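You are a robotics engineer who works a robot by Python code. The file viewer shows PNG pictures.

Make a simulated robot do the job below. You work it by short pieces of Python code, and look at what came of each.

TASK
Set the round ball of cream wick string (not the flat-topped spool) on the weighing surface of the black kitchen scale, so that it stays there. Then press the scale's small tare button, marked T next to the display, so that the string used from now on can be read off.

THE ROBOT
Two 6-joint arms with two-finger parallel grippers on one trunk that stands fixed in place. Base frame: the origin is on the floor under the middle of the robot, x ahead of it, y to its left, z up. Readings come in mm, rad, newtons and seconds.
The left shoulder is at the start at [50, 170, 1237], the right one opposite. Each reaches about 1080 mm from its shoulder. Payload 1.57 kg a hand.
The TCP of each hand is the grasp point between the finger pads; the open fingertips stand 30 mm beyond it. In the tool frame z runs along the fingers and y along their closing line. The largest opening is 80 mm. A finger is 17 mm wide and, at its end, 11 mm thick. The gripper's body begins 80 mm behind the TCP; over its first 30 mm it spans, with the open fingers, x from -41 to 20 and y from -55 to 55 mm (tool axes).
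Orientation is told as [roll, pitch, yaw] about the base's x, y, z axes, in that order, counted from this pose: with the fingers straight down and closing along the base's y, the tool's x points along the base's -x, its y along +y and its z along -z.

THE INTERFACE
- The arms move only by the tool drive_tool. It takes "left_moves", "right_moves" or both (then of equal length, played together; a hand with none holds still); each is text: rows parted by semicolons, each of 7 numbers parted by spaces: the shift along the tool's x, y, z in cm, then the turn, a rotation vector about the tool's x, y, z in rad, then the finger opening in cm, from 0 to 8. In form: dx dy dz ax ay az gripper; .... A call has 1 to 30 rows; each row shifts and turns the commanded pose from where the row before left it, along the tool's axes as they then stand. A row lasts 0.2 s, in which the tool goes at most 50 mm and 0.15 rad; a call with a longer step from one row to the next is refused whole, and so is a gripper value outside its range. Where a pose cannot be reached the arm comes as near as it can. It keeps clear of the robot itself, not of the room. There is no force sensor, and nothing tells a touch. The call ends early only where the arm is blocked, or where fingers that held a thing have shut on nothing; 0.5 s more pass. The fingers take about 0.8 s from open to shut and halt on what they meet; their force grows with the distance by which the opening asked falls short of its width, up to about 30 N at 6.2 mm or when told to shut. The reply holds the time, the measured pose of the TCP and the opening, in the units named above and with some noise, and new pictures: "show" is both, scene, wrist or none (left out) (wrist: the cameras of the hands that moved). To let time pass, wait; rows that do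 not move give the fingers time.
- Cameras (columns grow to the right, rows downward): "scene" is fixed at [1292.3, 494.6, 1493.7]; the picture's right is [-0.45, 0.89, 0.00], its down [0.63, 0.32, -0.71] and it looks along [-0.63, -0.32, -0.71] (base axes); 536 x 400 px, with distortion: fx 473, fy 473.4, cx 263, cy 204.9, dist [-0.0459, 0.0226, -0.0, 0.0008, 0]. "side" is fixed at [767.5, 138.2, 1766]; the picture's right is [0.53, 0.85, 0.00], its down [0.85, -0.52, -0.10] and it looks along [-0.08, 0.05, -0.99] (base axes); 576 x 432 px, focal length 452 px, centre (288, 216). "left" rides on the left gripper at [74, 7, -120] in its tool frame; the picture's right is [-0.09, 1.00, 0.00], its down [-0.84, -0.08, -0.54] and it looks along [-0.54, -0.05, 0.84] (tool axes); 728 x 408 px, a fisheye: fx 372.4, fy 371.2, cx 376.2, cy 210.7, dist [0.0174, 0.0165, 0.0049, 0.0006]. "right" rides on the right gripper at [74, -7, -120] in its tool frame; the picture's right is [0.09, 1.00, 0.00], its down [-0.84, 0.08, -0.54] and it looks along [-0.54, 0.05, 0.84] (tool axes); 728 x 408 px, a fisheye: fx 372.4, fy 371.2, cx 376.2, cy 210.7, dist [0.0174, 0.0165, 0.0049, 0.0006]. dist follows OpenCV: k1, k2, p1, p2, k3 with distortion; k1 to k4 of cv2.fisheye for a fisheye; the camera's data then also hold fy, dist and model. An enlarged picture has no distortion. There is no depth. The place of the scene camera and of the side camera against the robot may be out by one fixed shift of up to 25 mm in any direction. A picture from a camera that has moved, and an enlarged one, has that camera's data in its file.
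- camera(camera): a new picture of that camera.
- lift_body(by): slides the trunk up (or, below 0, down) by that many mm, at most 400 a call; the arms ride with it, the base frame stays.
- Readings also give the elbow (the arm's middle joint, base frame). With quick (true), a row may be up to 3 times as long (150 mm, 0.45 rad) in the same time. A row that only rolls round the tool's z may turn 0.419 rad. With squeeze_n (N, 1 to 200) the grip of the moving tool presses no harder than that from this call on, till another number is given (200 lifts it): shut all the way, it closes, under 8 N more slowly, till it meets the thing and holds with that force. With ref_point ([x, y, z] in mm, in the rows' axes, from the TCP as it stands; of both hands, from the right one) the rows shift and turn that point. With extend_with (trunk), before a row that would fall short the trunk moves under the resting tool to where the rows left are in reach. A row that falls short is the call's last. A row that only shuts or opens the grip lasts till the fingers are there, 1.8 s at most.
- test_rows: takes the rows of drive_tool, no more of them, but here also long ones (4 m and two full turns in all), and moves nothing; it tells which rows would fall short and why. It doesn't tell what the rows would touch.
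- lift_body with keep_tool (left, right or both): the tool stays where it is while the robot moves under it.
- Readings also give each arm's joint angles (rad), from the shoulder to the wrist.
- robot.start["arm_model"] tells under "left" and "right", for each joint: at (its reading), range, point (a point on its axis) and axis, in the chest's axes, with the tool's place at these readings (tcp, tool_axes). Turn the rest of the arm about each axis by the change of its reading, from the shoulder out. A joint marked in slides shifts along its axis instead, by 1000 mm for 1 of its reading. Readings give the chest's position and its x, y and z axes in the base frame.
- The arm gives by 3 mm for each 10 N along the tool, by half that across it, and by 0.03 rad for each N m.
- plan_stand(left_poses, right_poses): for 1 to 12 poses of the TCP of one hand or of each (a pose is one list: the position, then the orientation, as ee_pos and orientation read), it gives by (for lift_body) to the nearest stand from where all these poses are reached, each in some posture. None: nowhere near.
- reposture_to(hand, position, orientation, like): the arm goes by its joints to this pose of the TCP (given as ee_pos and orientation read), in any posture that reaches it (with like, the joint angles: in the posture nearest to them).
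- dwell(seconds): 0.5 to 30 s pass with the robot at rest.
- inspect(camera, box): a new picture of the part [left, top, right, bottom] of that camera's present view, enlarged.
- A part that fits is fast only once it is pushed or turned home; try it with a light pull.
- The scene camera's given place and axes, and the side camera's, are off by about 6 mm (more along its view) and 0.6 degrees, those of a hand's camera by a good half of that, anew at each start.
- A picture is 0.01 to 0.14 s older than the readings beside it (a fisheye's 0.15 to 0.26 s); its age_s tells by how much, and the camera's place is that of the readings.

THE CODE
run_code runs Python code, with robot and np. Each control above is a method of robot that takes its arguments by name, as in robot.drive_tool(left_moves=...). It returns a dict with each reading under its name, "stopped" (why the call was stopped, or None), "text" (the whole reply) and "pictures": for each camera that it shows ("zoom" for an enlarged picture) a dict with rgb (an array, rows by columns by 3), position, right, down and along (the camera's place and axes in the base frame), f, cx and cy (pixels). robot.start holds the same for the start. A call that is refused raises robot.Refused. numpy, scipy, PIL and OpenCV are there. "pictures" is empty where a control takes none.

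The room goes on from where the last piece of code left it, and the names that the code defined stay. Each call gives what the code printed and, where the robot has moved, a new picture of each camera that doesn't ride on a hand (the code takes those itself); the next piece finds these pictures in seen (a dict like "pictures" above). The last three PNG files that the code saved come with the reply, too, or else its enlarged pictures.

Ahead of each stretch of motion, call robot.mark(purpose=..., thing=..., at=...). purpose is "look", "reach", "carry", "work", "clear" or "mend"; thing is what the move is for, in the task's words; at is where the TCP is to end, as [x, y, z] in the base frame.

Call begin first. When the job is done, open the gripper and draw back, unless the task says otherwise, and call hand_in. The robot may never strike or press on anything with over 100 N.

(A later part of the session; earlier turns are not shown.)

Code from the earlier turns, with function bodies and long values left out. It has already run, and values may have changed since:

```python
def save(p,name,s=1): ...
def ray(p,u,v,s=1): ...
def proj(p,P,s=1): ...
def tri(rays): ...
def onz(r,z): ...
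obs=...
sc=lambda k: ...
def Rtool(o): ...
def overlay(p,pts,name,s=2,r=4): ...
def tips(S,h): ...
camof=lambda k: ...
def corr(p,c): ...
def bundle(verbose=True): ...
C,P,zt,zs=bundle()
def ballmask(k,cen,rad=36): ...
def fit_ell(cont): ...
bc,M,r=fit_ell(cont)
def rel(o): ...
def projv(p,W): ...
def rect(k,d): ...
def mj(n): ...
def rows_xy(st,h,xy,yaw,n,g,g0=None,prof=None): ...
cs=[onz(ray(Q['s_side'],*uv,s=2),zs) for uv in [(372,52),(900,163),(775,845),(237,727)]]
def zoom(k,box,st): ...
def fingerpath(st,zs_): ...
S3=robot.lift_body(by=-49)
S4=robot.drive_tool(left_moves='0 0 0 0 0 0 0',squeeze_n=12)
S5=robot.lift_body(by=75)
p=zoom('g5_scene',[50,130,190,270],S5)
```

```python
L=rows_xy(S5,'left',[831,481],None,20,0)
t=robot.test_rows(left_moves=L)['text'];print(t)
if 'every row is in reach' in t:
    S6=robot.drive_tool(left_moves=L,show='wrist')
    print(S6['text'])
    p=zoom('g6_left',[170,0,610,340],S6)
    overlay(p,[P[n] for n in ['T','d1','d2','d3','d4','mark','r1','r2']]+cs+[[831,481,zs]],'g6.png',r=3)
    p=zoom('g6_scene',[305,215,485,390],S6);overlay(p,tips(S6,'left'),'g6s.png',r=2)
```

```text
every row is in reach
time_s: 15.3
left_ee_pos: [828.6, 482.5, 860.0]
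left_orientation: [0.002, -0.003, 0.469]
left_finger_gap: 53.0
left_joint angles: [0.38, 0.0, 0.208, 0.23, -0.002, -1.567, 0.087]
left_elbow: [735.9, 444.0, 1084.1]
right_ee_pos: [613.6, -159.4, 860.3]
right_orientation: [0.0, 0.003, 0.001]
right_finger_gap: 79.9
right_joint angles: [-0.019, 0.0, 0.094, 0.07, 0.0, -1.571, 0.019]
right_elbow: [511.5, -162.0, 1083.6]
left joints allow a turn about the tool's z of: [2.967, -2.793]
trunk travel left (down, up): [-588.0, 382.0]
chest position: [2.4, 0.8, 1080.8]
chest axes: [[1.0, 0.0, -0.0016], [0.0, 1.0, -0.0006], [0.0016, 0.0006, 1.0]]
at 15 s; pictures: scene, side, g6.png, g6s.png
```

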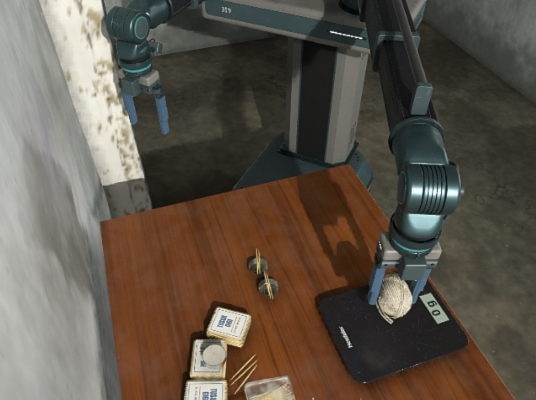

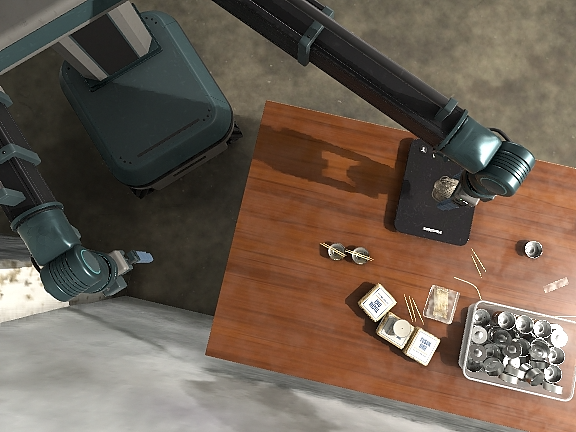

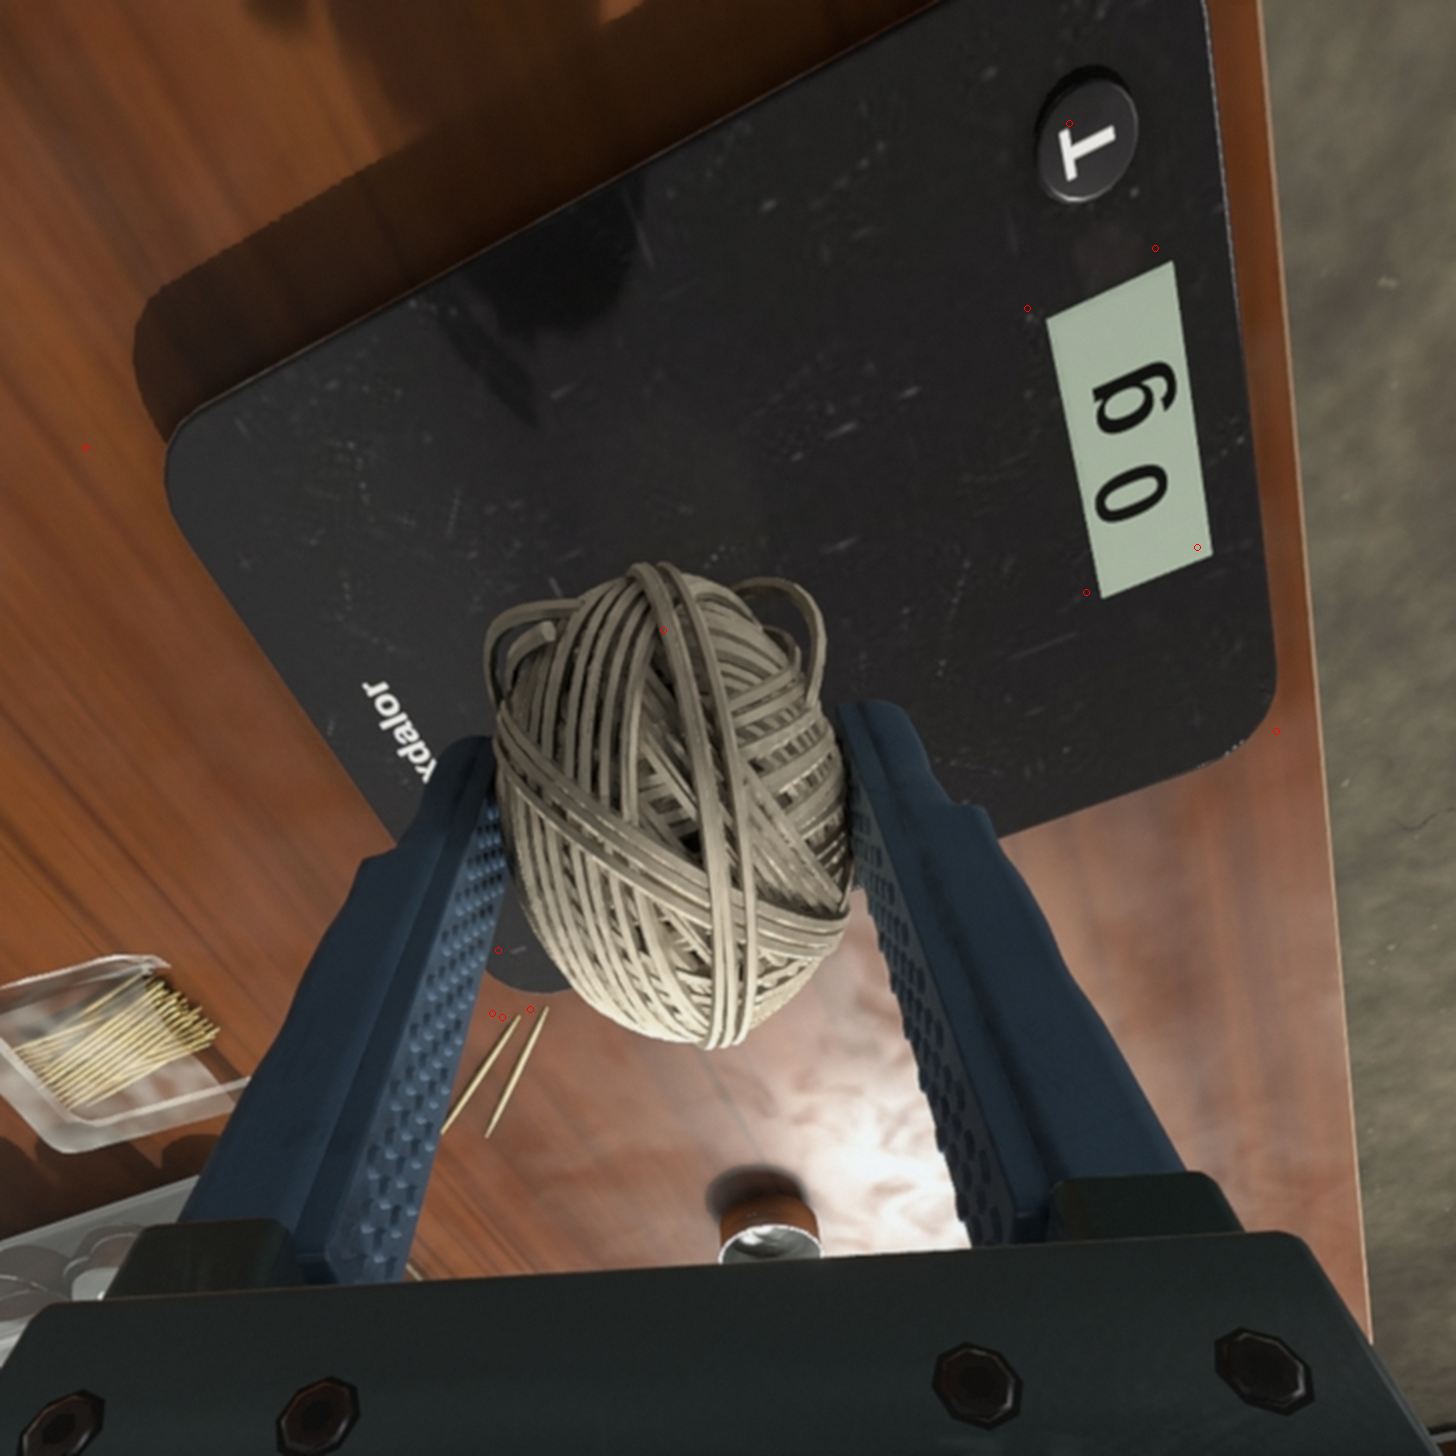

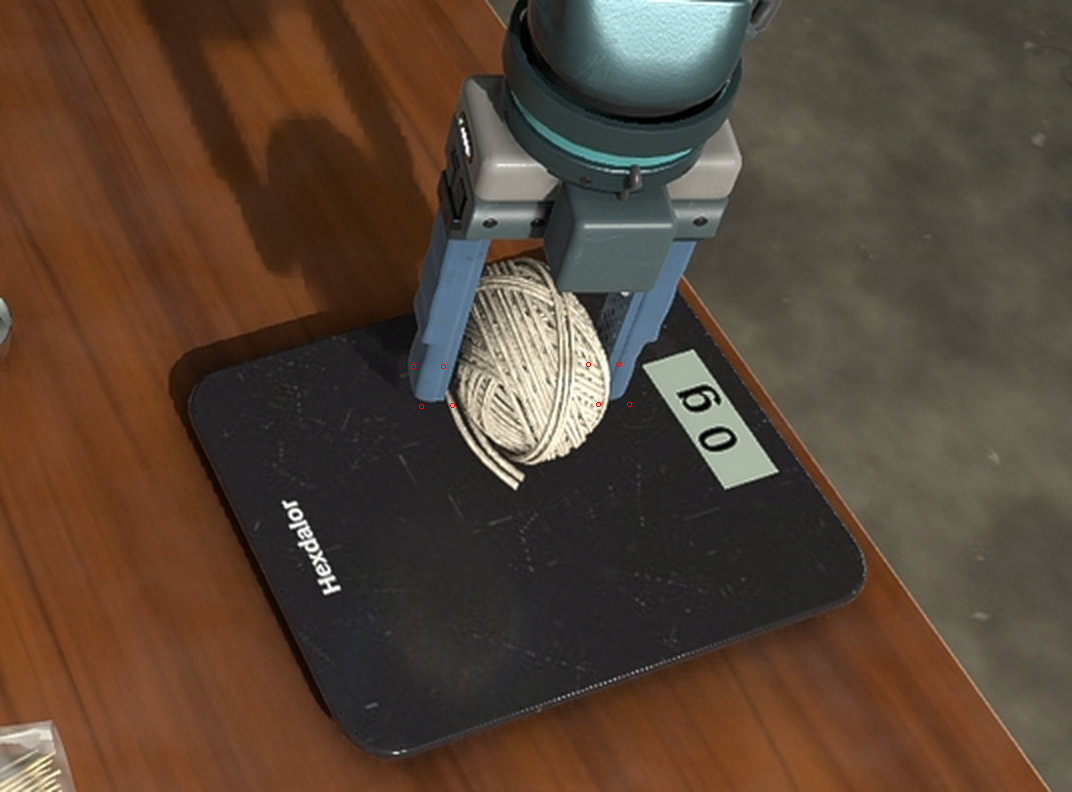

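```python
S7=robot.lift_body(by=-56.5)
print(S7['text'])
p=zoom('g7_left',[170,0,650,340],S7)
overlay(p,[P[n] for n in ['T','d1','d2','d3','d4','mark','r1','r2']],'g7.png',r=3)
p=zoom('g7_scene',[305,235,485,390],S7);overlay(p,tips(S7,'left'),'g7s.png',r=2)
```

```text
time_s: 16.5
left_ee_pos: [829.3, 482.3, 803.7]
left_orientation: [0.002, -0.003, 0.469]
left_finger_gap: 53.0
left_joint angles: [0.38, 0.0, 0.208, 0.23, -0.002, -1.567, 0.087]
left_elbow: [735.3, 445.4, 1026.9]
right_ee_pos: [614.8, -158.4, 804.4]
right_orientation: [0.0, 0.003, 0.001]
right_finger_gap: 79.9
right_joint angles: [-0.019, 0.0, 0.094, 0.07, 0.0, -1.571, 0.019]
right_elbow: [514.1, -161.8, 1026.3]
trunk travel left (down, up): [-531.0, 439.0]
chest position: [1.5, 0.3, 1026.2]
chest axes: [[1.0, 0.0, -0.0016], [0.0, 1.0, -0.0005], [0.0016, 0.0005, 1.0]]
at 17 s; pictures: scene, side, g7.png, g7s.png
```

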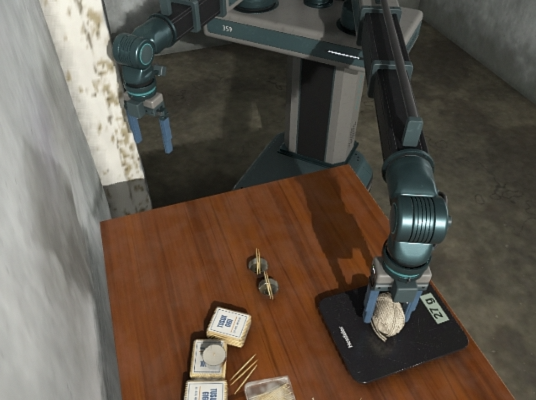

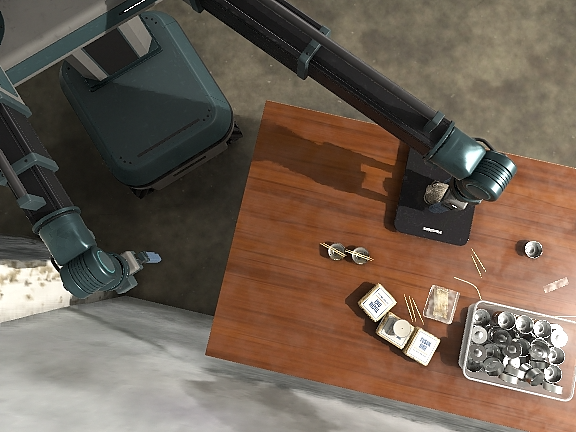

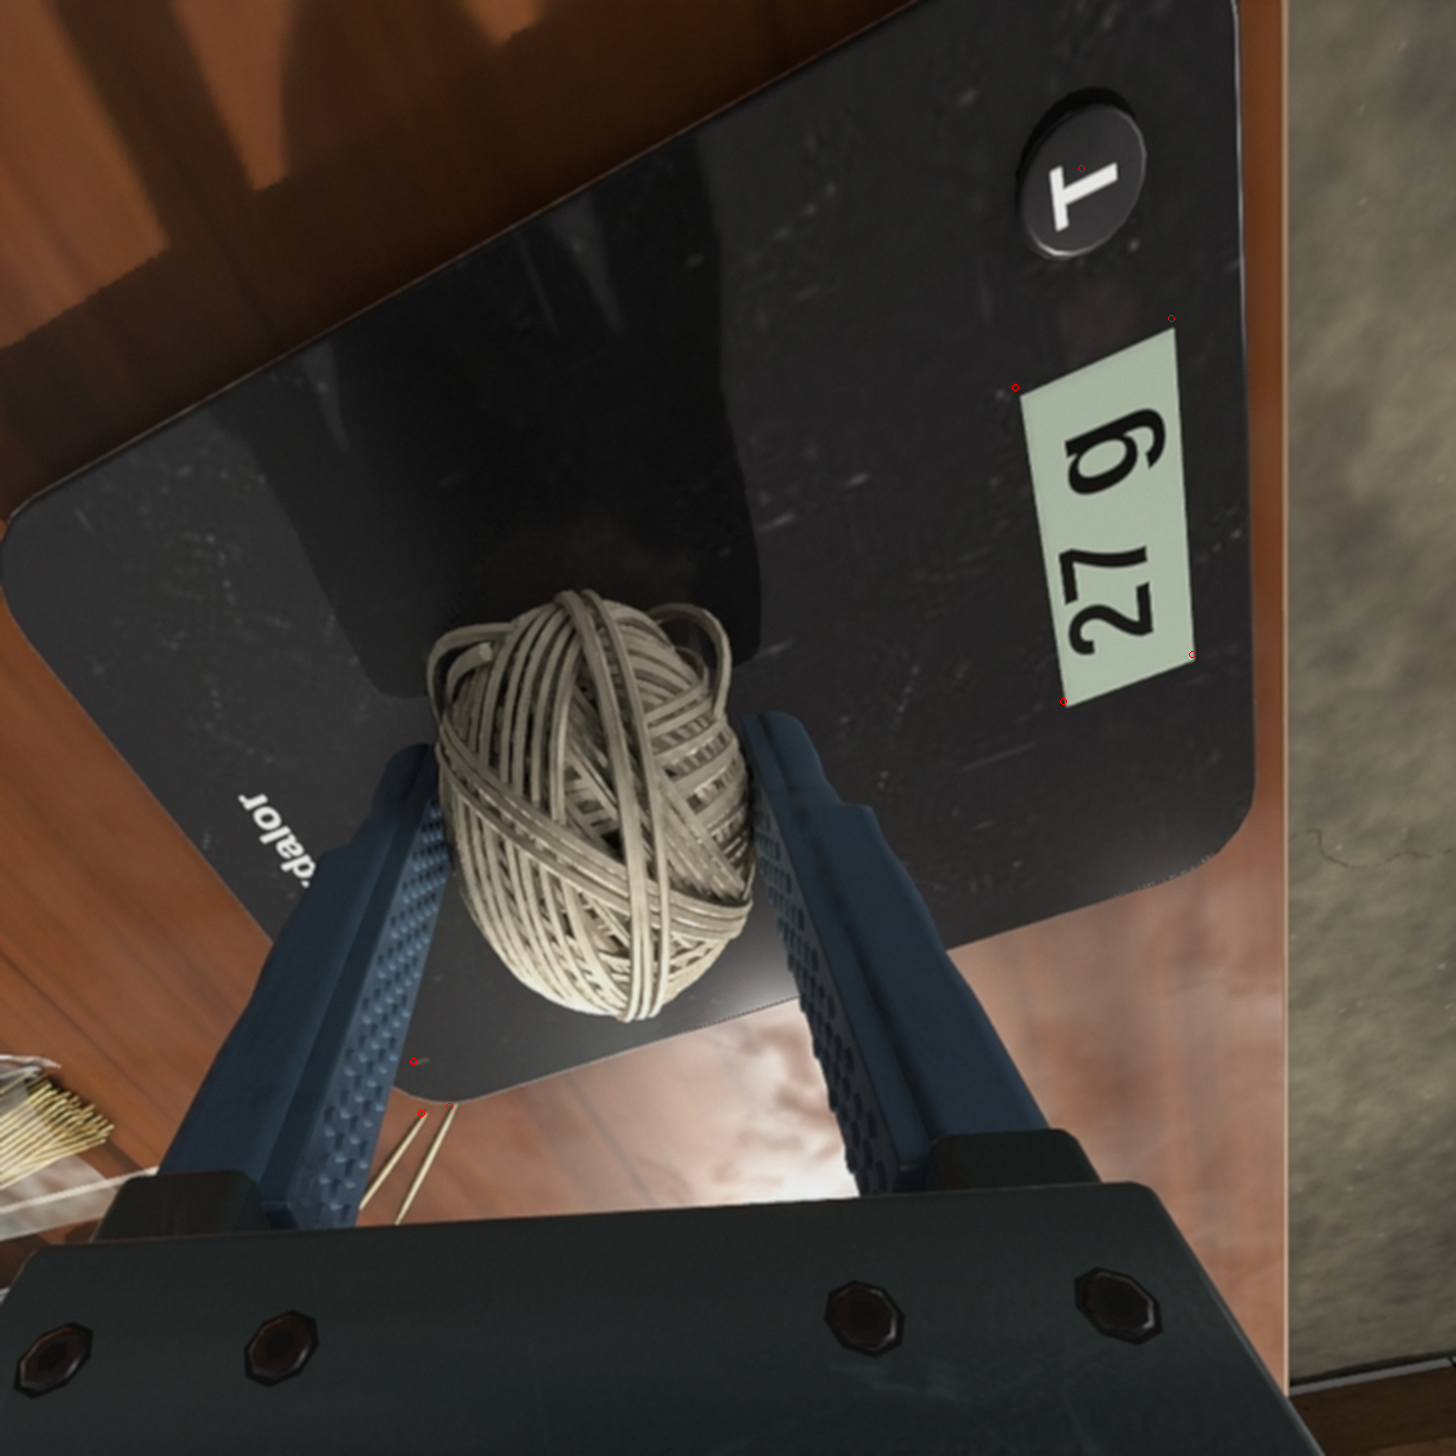

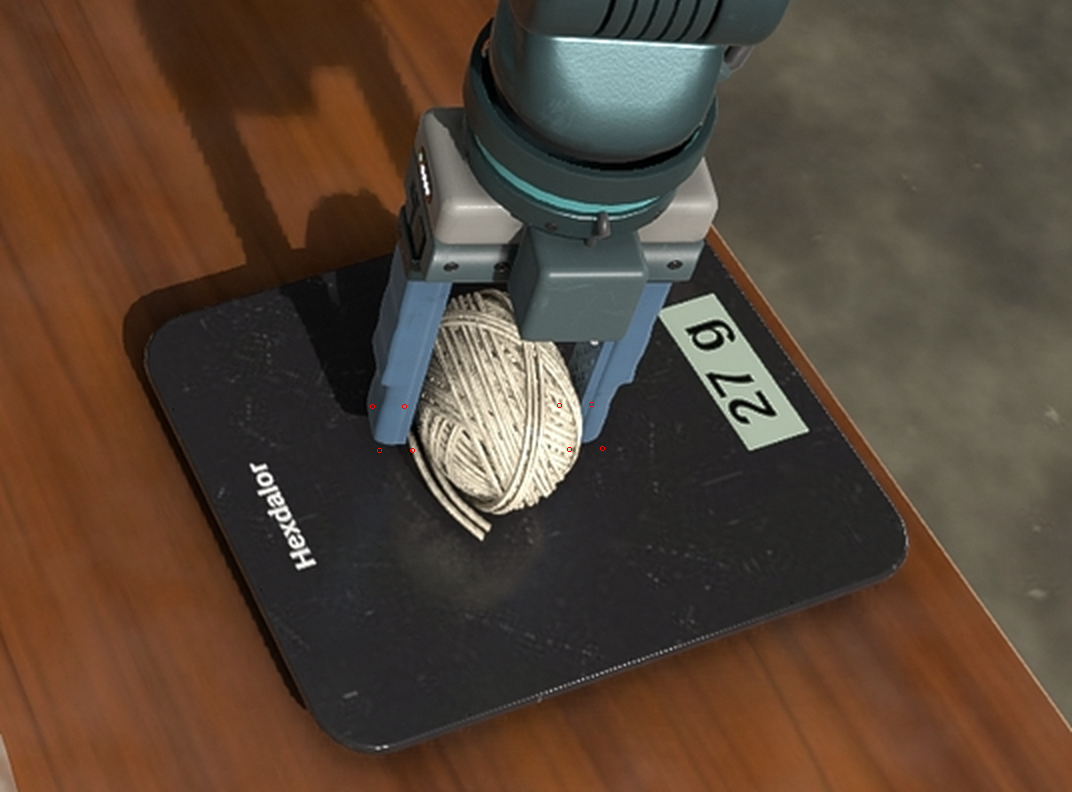

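```python
robot.mark(purpose='clear',thing='round ball of cream wick string',at=[829,482,872])
S8=robot.drive_tool(left_moves=';'.join(f'0 0 0 0 0 0 {g}' for g in [6.2,7.1,8]))
print(S8['text'])
p=zoom('g8_left',[170,0,650,340],S8);save(p,'g8.png',2)
p=zoom('g8_scene',[305,235,485,390],S8);save(p,'g8s.png',2)
```

```text
time_s: 18.3
left_ee_pos: [829.0, 482.2, 803.8]
left_orientation: [0.002, 0.002, 0.467]
left_finger_gap: 79.9
left_joint angles: [0.38, 0.0, 0.208, 0.23, -0.002, -1.571, 0.087]
left_elbow: [735.4, 442.6, 1027.4]
right_ee_pos: [614.8, -158.5, 804.4]
right_orientation: [0.0, 0.003, 0.001]
right_finger_gap: 79.9
right_joint angles: [-0.019, 0.0, 0.094, 0.07, 0.0, -1.571, 0.019]
right_elbow: [514.1, -161.8, 1026.3]
left joints allow a turn about the tool's z of: [2.967, -2.793]
trunk travel left (down, up): [-531.0, 439.0]
chest position: [1.4, 0.2, 1026.2]
chest axes: [[1.0, 0.0, -0.0016], [0.0, 1.0, -0.0005], [0.0016, 0.0005, 1.0]]
at 18 s; pictures: scene, side, g8.png, g8s.png
```

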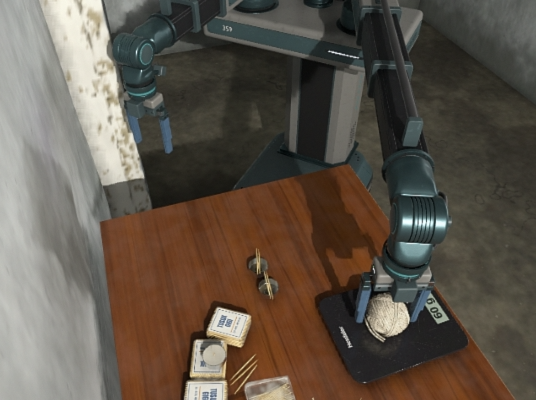

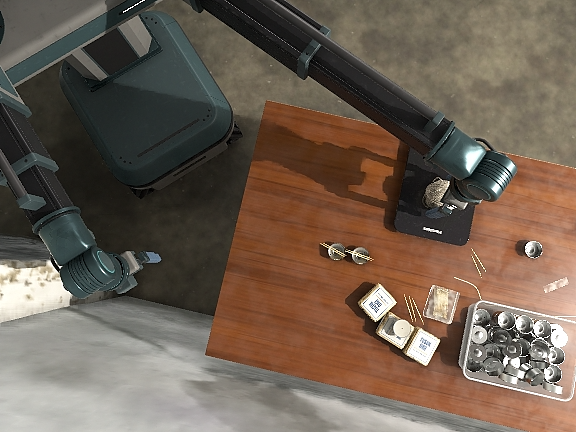

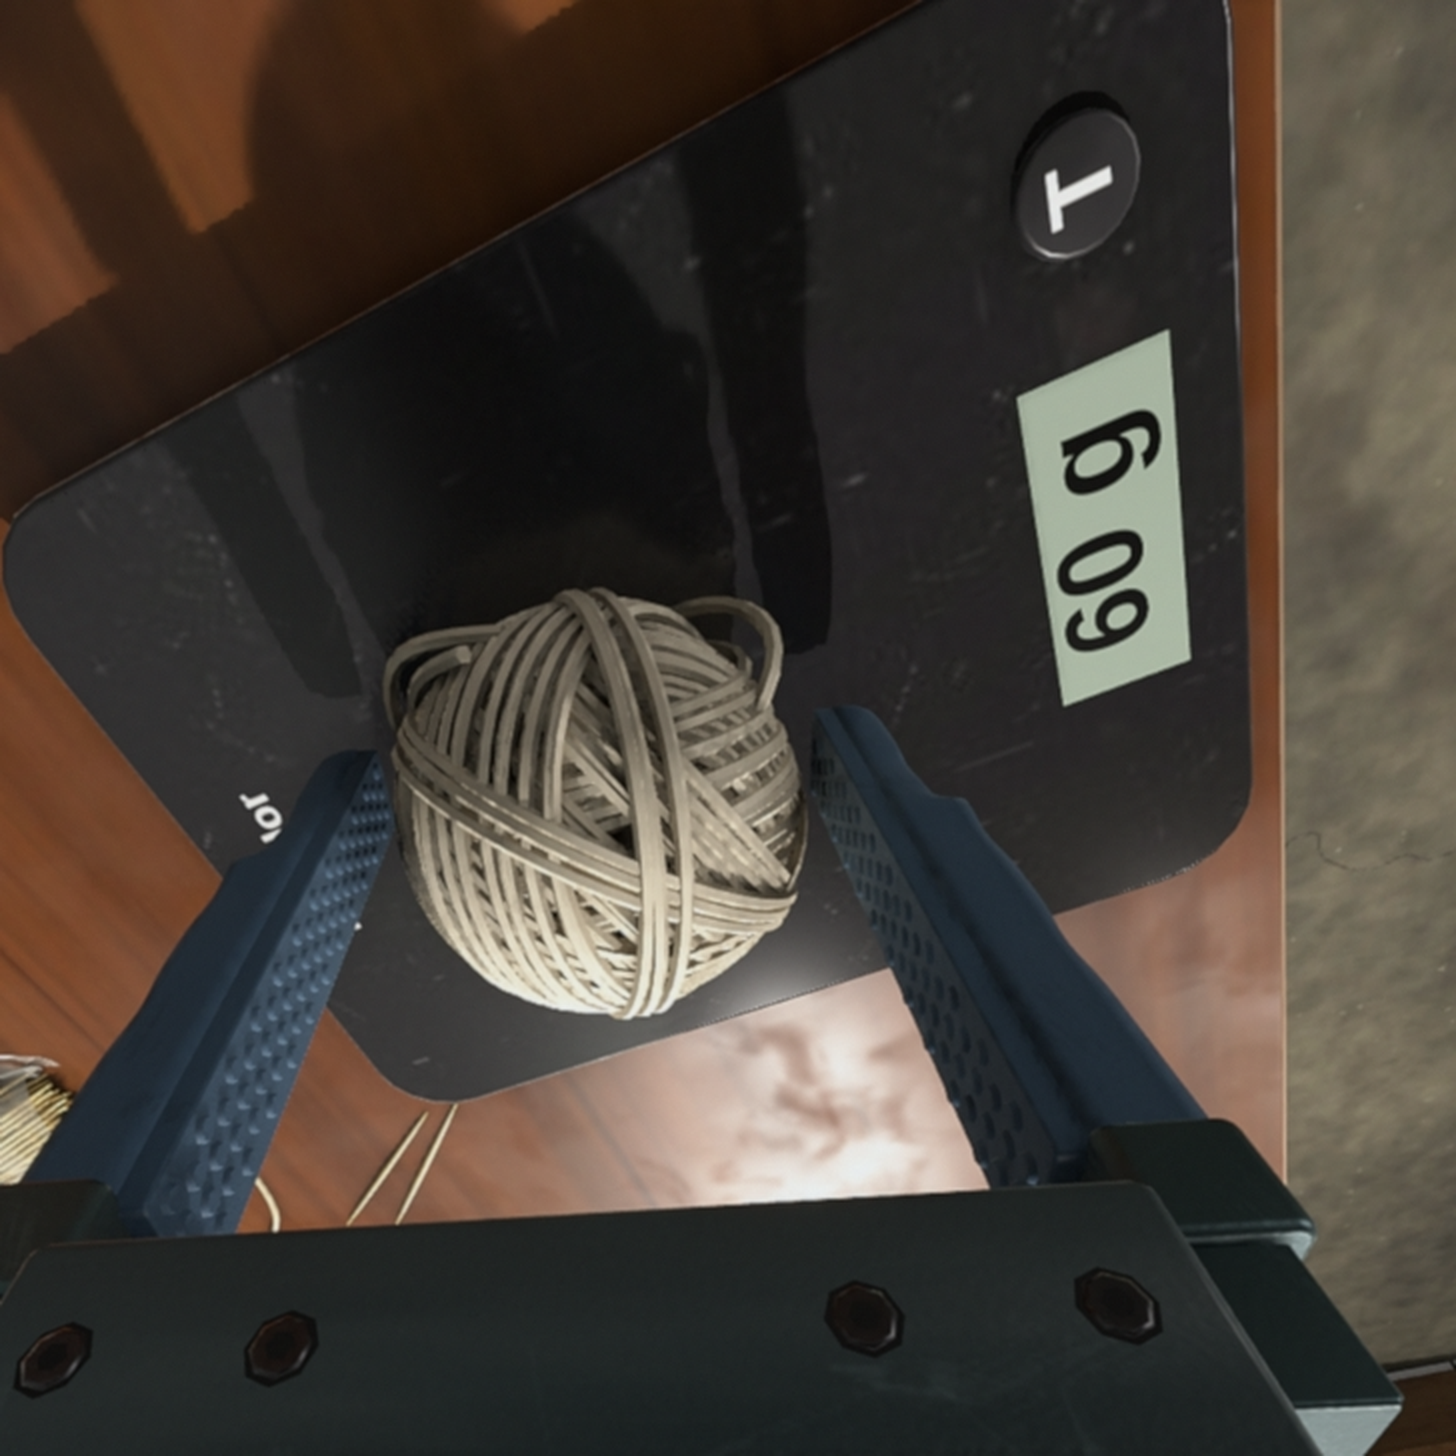

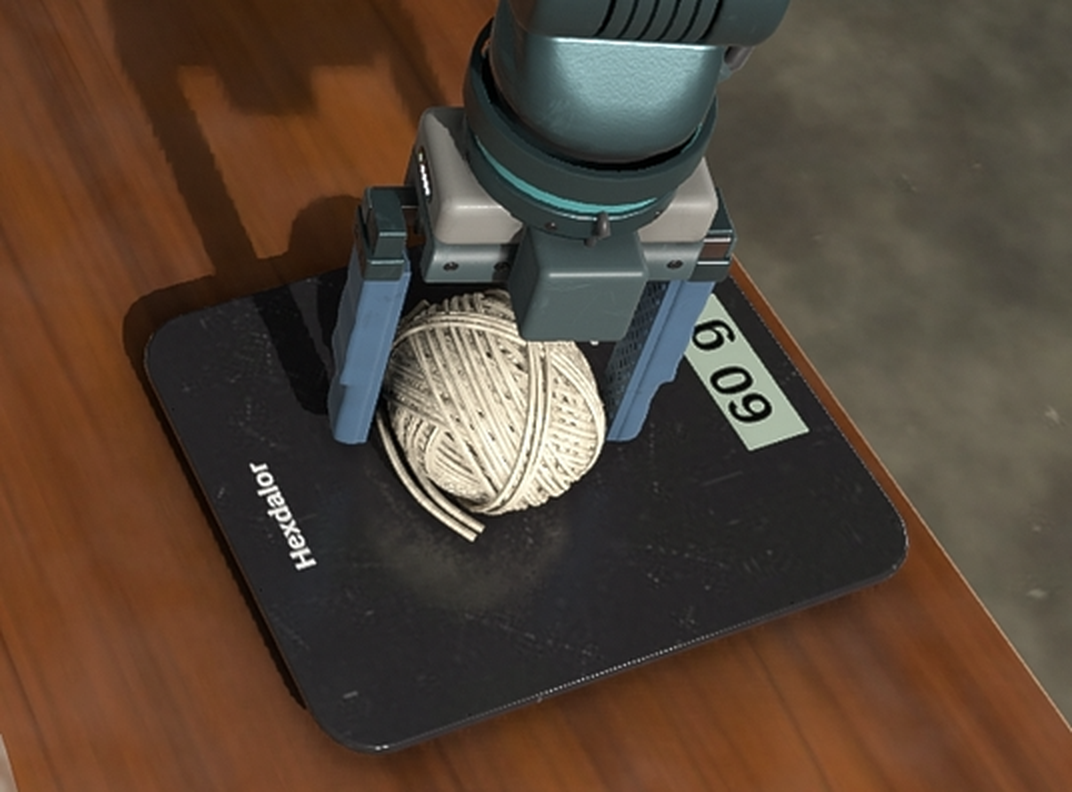

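```python
S9=robot.lift_body(by=66)
print(S9['left_ee_pos'],S9['left_orientation'],S9['stopped'])
new={'g6_left':{'T':(1088,140),'d1':(1172,261),'d2':(1046,320),'d3':(1102,599),'d4':(1213,555),'mark':(518,950),'r1':(547,1007),'r2':(519,1016)},
'g7_left':{'T':(1083,180),'d1':(1174,327),'d2':(1020,396),'d3':(1066,707),'d4':(1195,660),'mark':(421,1061),'r1':(456,1105),'r2':(426,1113)},
'g8_left':{'T':(1078,183),'d1':(1169,330),'d2':(1016,398),'d3':(1063,706),'d4':(1191,659),'mark':(421,1060),'r1':(456,1105),'r2':(426,1113)},
'g1_left':{'corner':(159,335)},'g2_left':{'corner':(69,169)}}
for k,o in new.items():
    for n,uv in o.items(): obs[n][k]=uv
C,P,zt,zs=bundle()
p=zoom('g9_left',[440,10,540,110],S9);overlay(p,[P['T']],'g9.png',s=1.5)
p=zoom('g9_scene',[305,235,485,390],S9);save(p,'g9s.png',2)
```

```text
[829.4, 482.5, 870.3] [0.002, 0.002, 0.467] None
T g6_left [-10.519  -4.085]
T g7_left [4.029 3.873]
T g8_left [4.959 0.627]
d1 g6_left [-9.099 -2.029]
d1 g7_left [1.604 3.496]
d1 g8_left [ 3.221 -0.732]
d2 s_right [ 0.53  -2.739]
d2 g6_left [-10.168  -2.07 ]
d2 g7_left [2.912 2.401]
d2 g8_left [ 4.256 -0.531]
d3 g6_left [-8.928 -0.723]
d3 g8_left [ 4.021 -1.342]
d4 s_right [ 2.217 -0.084]
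d4 g6_left [-9.124 -0.926]
d4 g8_left [ 2.903 -1.442]
mark g6_left [-9.547  1.467]
mark g7_left [ 3.706 -1.337]
mark g8_left [ 4.994 -0.285]
r1 g6_left [-8.849  2.569]
r1 g8_left [ 4.046 -0.771]
r2 s_right [0.51  2.062]
r2 g6_left [-9.     1.576]
r2 g7_left [ 3.566 -1.571]
r2 g8_left [ 5.053 -1.184]
tip f_left left [-2.908 -1.657]
tip f_left left [-2.38  -0.471]
tip f_left left [-1.526  0.747]
tip f_left left [-1.074 -0.675]
tip f_right right [2.982 1.331]
tip f_right right [2.285 1.501]
tip f_right right [1.71  0.989]
tip f_right right [0.928 1.056]
tip f_scene left [-2.116  1.128]
tip f_scene left [-2.234  0.718]
tip f_scene left [-0.559  0.127]
tip f_scene right [1.151 1.542]
tip f_scene right [0.648 1.749]
cost 186.50422437103336
scene [-10.443  12.662  -9.163  -0.003   0.001   0.01 ]
side [-4.444  8.425 -0.474 -0.002 -0.005  0.006]
left [ 0.369 -0.633  1.714 -0.002 -0.006  0.001]
right [0.982 5.327 2.073 0.004 0.002 0.   ]
g [-0.2    1.242 -0.204] table,scale [738.793 756.544] [1.02  1.021]
corner [ 848.914 -141.267  739.633] [0.347 0.277 1.016]
ballc [866.682 -65.505 772.834] [0.835 0.749 1.595]
T [720.066 517.641 758.688] [0.263 0.276 1.032]
d1 [729.621 544.169 756.581] [0.265 0.309 1.032]
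d2 [746.763 526.934 756.724] [0.267 0.289 1.029]
d3 [789.386 569.724 756.472] [0.29  0.344 1.034]
d4 [772.164 586.961 756.334] [0.285 0.367 1.038]
mark [934.645 473.731 756.61 ] [0.34  0.261 1.01 ]
p1 [775.002 205.525 756.003] [0.313 0.256 1.023]
p2 [774.915 209.89  756.122] [0.312 0.258 1.023]
p3 [870.128 283.    755.288] [0.331 0.28  1.023]
p4 [869.245 287.238 755.482] [0.33  0.281 1.023]
q1 [1034.413  287.641  739.853] [0.421 0.342 1.067]
q2 [1040.82   292.481  739.876] [0.423 0.344 1.067]
q3 [1052.137  305.343  739.47 ] [0.426 0.349 1.068]
r1 [967.094 490.384 739.453] [0.416 0.334 1.041]
r2 [973.477 482.93  739.587] [0.419 0.329 1.04 ]
c2 [426.823 280.78  738.676] [0.732 0.458 1.123]
o1 [935.739 248.642 764.566] [0.393 0.308 1.131]
o2 [967.159 253.995 765.21 ] [0.402 0.317 1.124]
at 20 s; pictures: scene, side, g9.png, g9s.png
```

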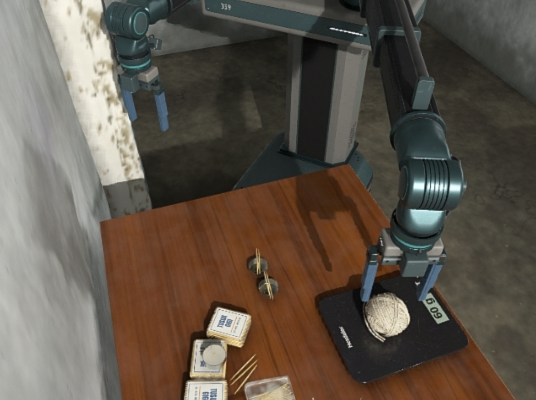

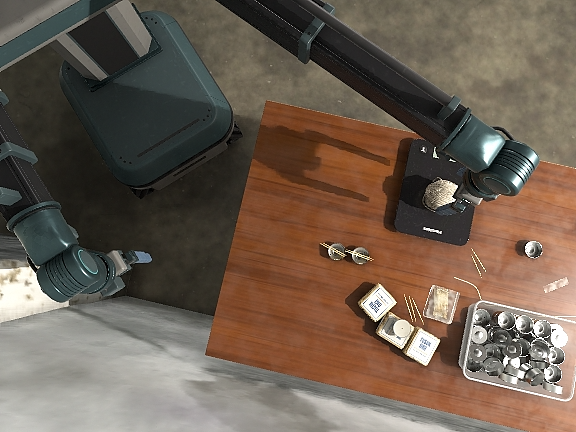

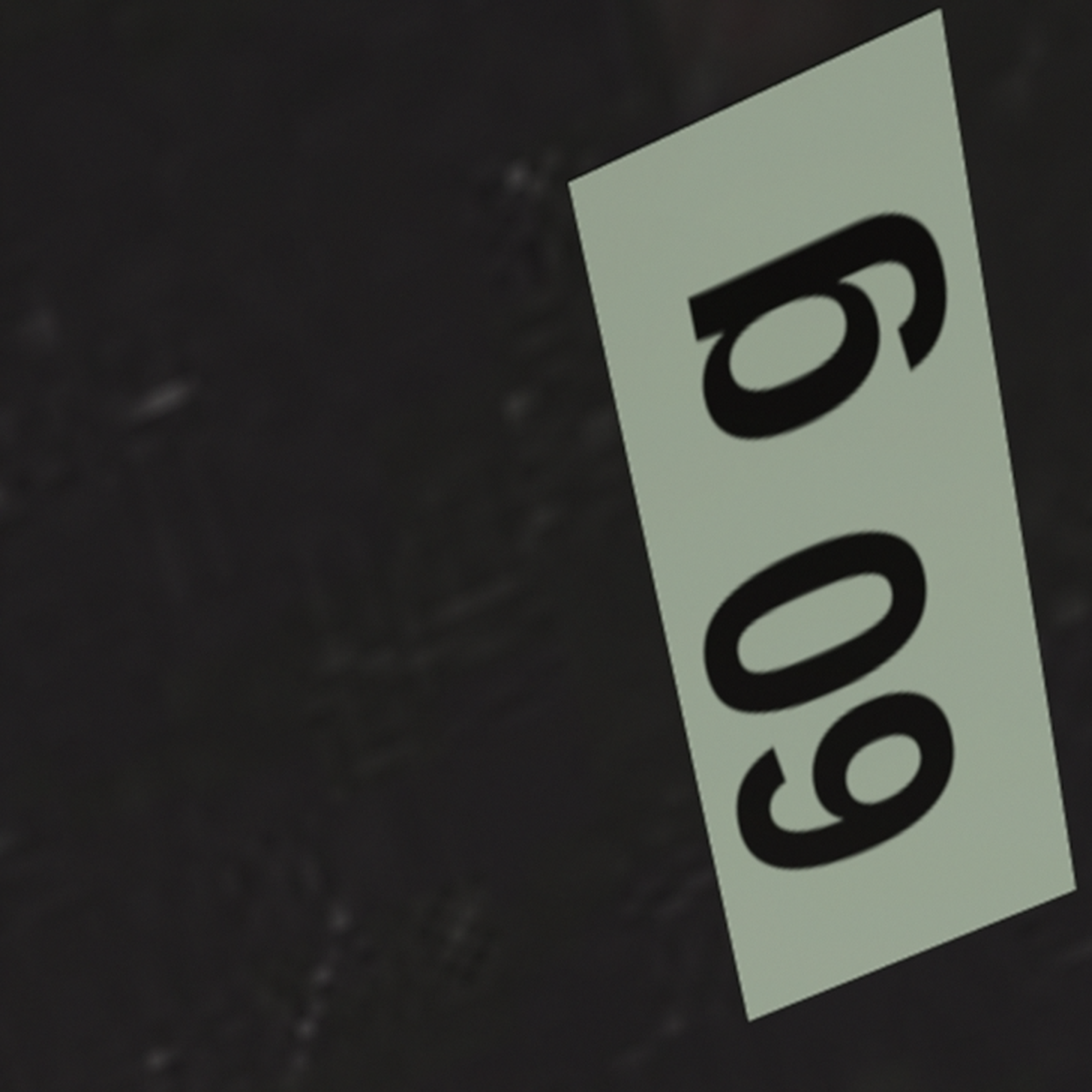

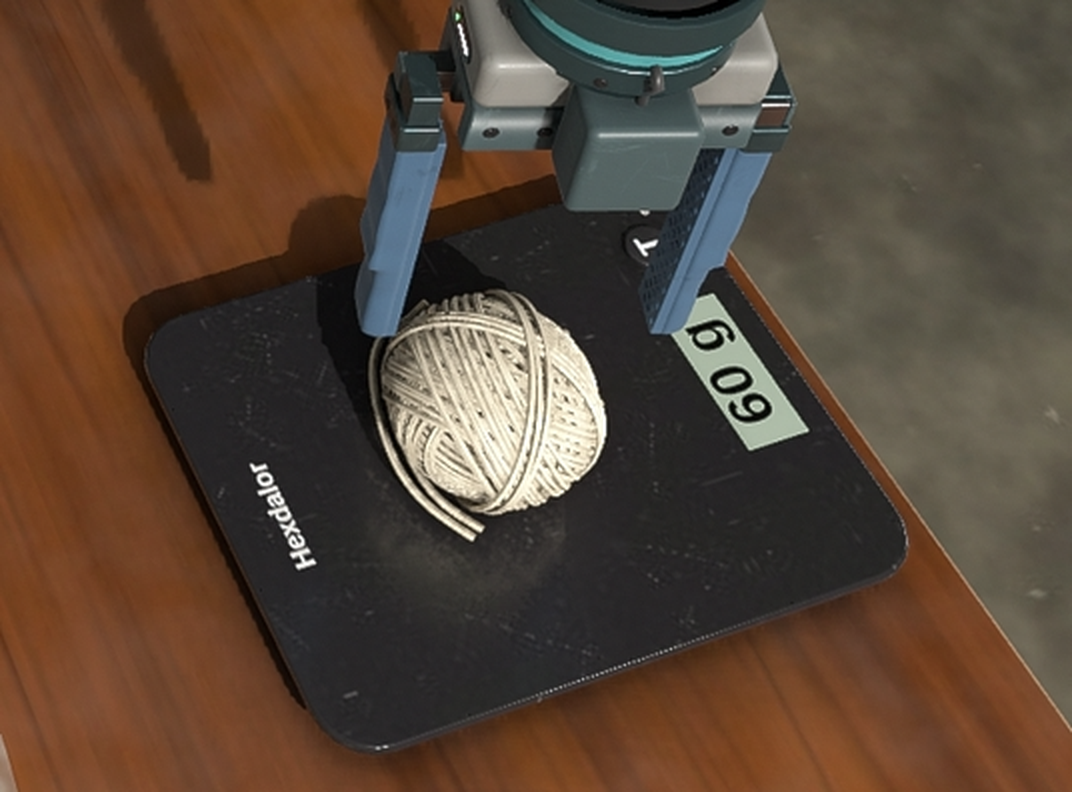

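```python
robot.mark(purpose='reach',thing='tare button marked T',at=[720,517,799])
L=rows_xy(S9,'left',[720,516.5],None,7,0)
rows=[r.split() for r in L.split(';')]
for r,g in zip(rows,[8,6,4,2,0,0,0]): r[-1]=str(g)
L=';'.join(' '.join(r) for r in rows)
S10=robot.drive_tool(left_moves=L)
print(S10['text'])
if not S10['stopped']:
    p=zoom('g10_left',[270,0,530,240],S10);overlay(p,[P[n] for n in ['T','d1','d2','d3','d4']],'g10.png',r=3)
    S11=robot.lift_body(by=-71)
    print(S11['text'])
    p=zoom('g11_left',[310,100,490,260],S11);overlay(p,[P[n] for n in ['T','d1','d2','d3','d4']],'g11.png',r=3)
    p=zoom('g11_scene',[375,250,475,330],S11);save(p,'g11s.png',2)
```

```text
time_s: 21.6
left_ee_pos: [720.0, 517.0, 869.1]
left_orientation: [-0.002, 0.001, 0.468]
left_finger_gap: 47.9
left_joint angles: [0.478, 0.0, 0.166, 0.187, 0.002, -1.571, -0.01]
left_elbow: [630.6, 468.8, 1090.7]
right_ee_pos: [613.5, -157.5, 870.2]
right_orientation: [0.0, 0.003, 0.001]
right_finger_gap: 79.9
right_joint angles: [-0.019, 0.0, 0.094, 0.07, 0.0, -1.571, 0.019]
right_elbow: [515.1, -160.7, 1092.1]
left joints allow a turn about the tool's z of: [2.967, -2.967]
trunk travel left (down, up): [-597.0, 373.0]
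chest position: [1.7, 0.8, 1092.6]
chest axes: [[1.0, 0.0, -0.0014], [0.0, 1.0, -0.0006], [0.0014, 0.0006, 1.0]]
time_s: 23.7
left_ee_pos: [719.7, 515.2, 799.8]
left_orientation: [-0.002, 0.002, 0.468]
left_finger_gap: 7.9
left_joint angles: [0.478, 0.0, 0.166, 0.188, 0.002, -1.574, -0.01]
left_elbow: [629.7, 469.2, 1019.5]
right_ee_pos: [614.1, -158.1, 800.1]
right_orientation: [0.0, 0.003, 0.001]
right_finger_gap: 79.9
right_joint angles: [-0.019, 0.0, 0.094, 0.07, 0.0, -1.571, 0.019]
right_elbow: [516.3, -162.9, 1020.5]
trunk travel left (down, up): [-526.0, 444.0]
chest position: [1.8, -0.4, 1020.9]
chest axes: [[1.0, 0.0, -0.0014], [0.0, 1.0, -0.0005], [0.0014, 0.0005, 1.0]]
at 24 s; pictures: scene, side, g10.png, g11.png, g11s.png
```

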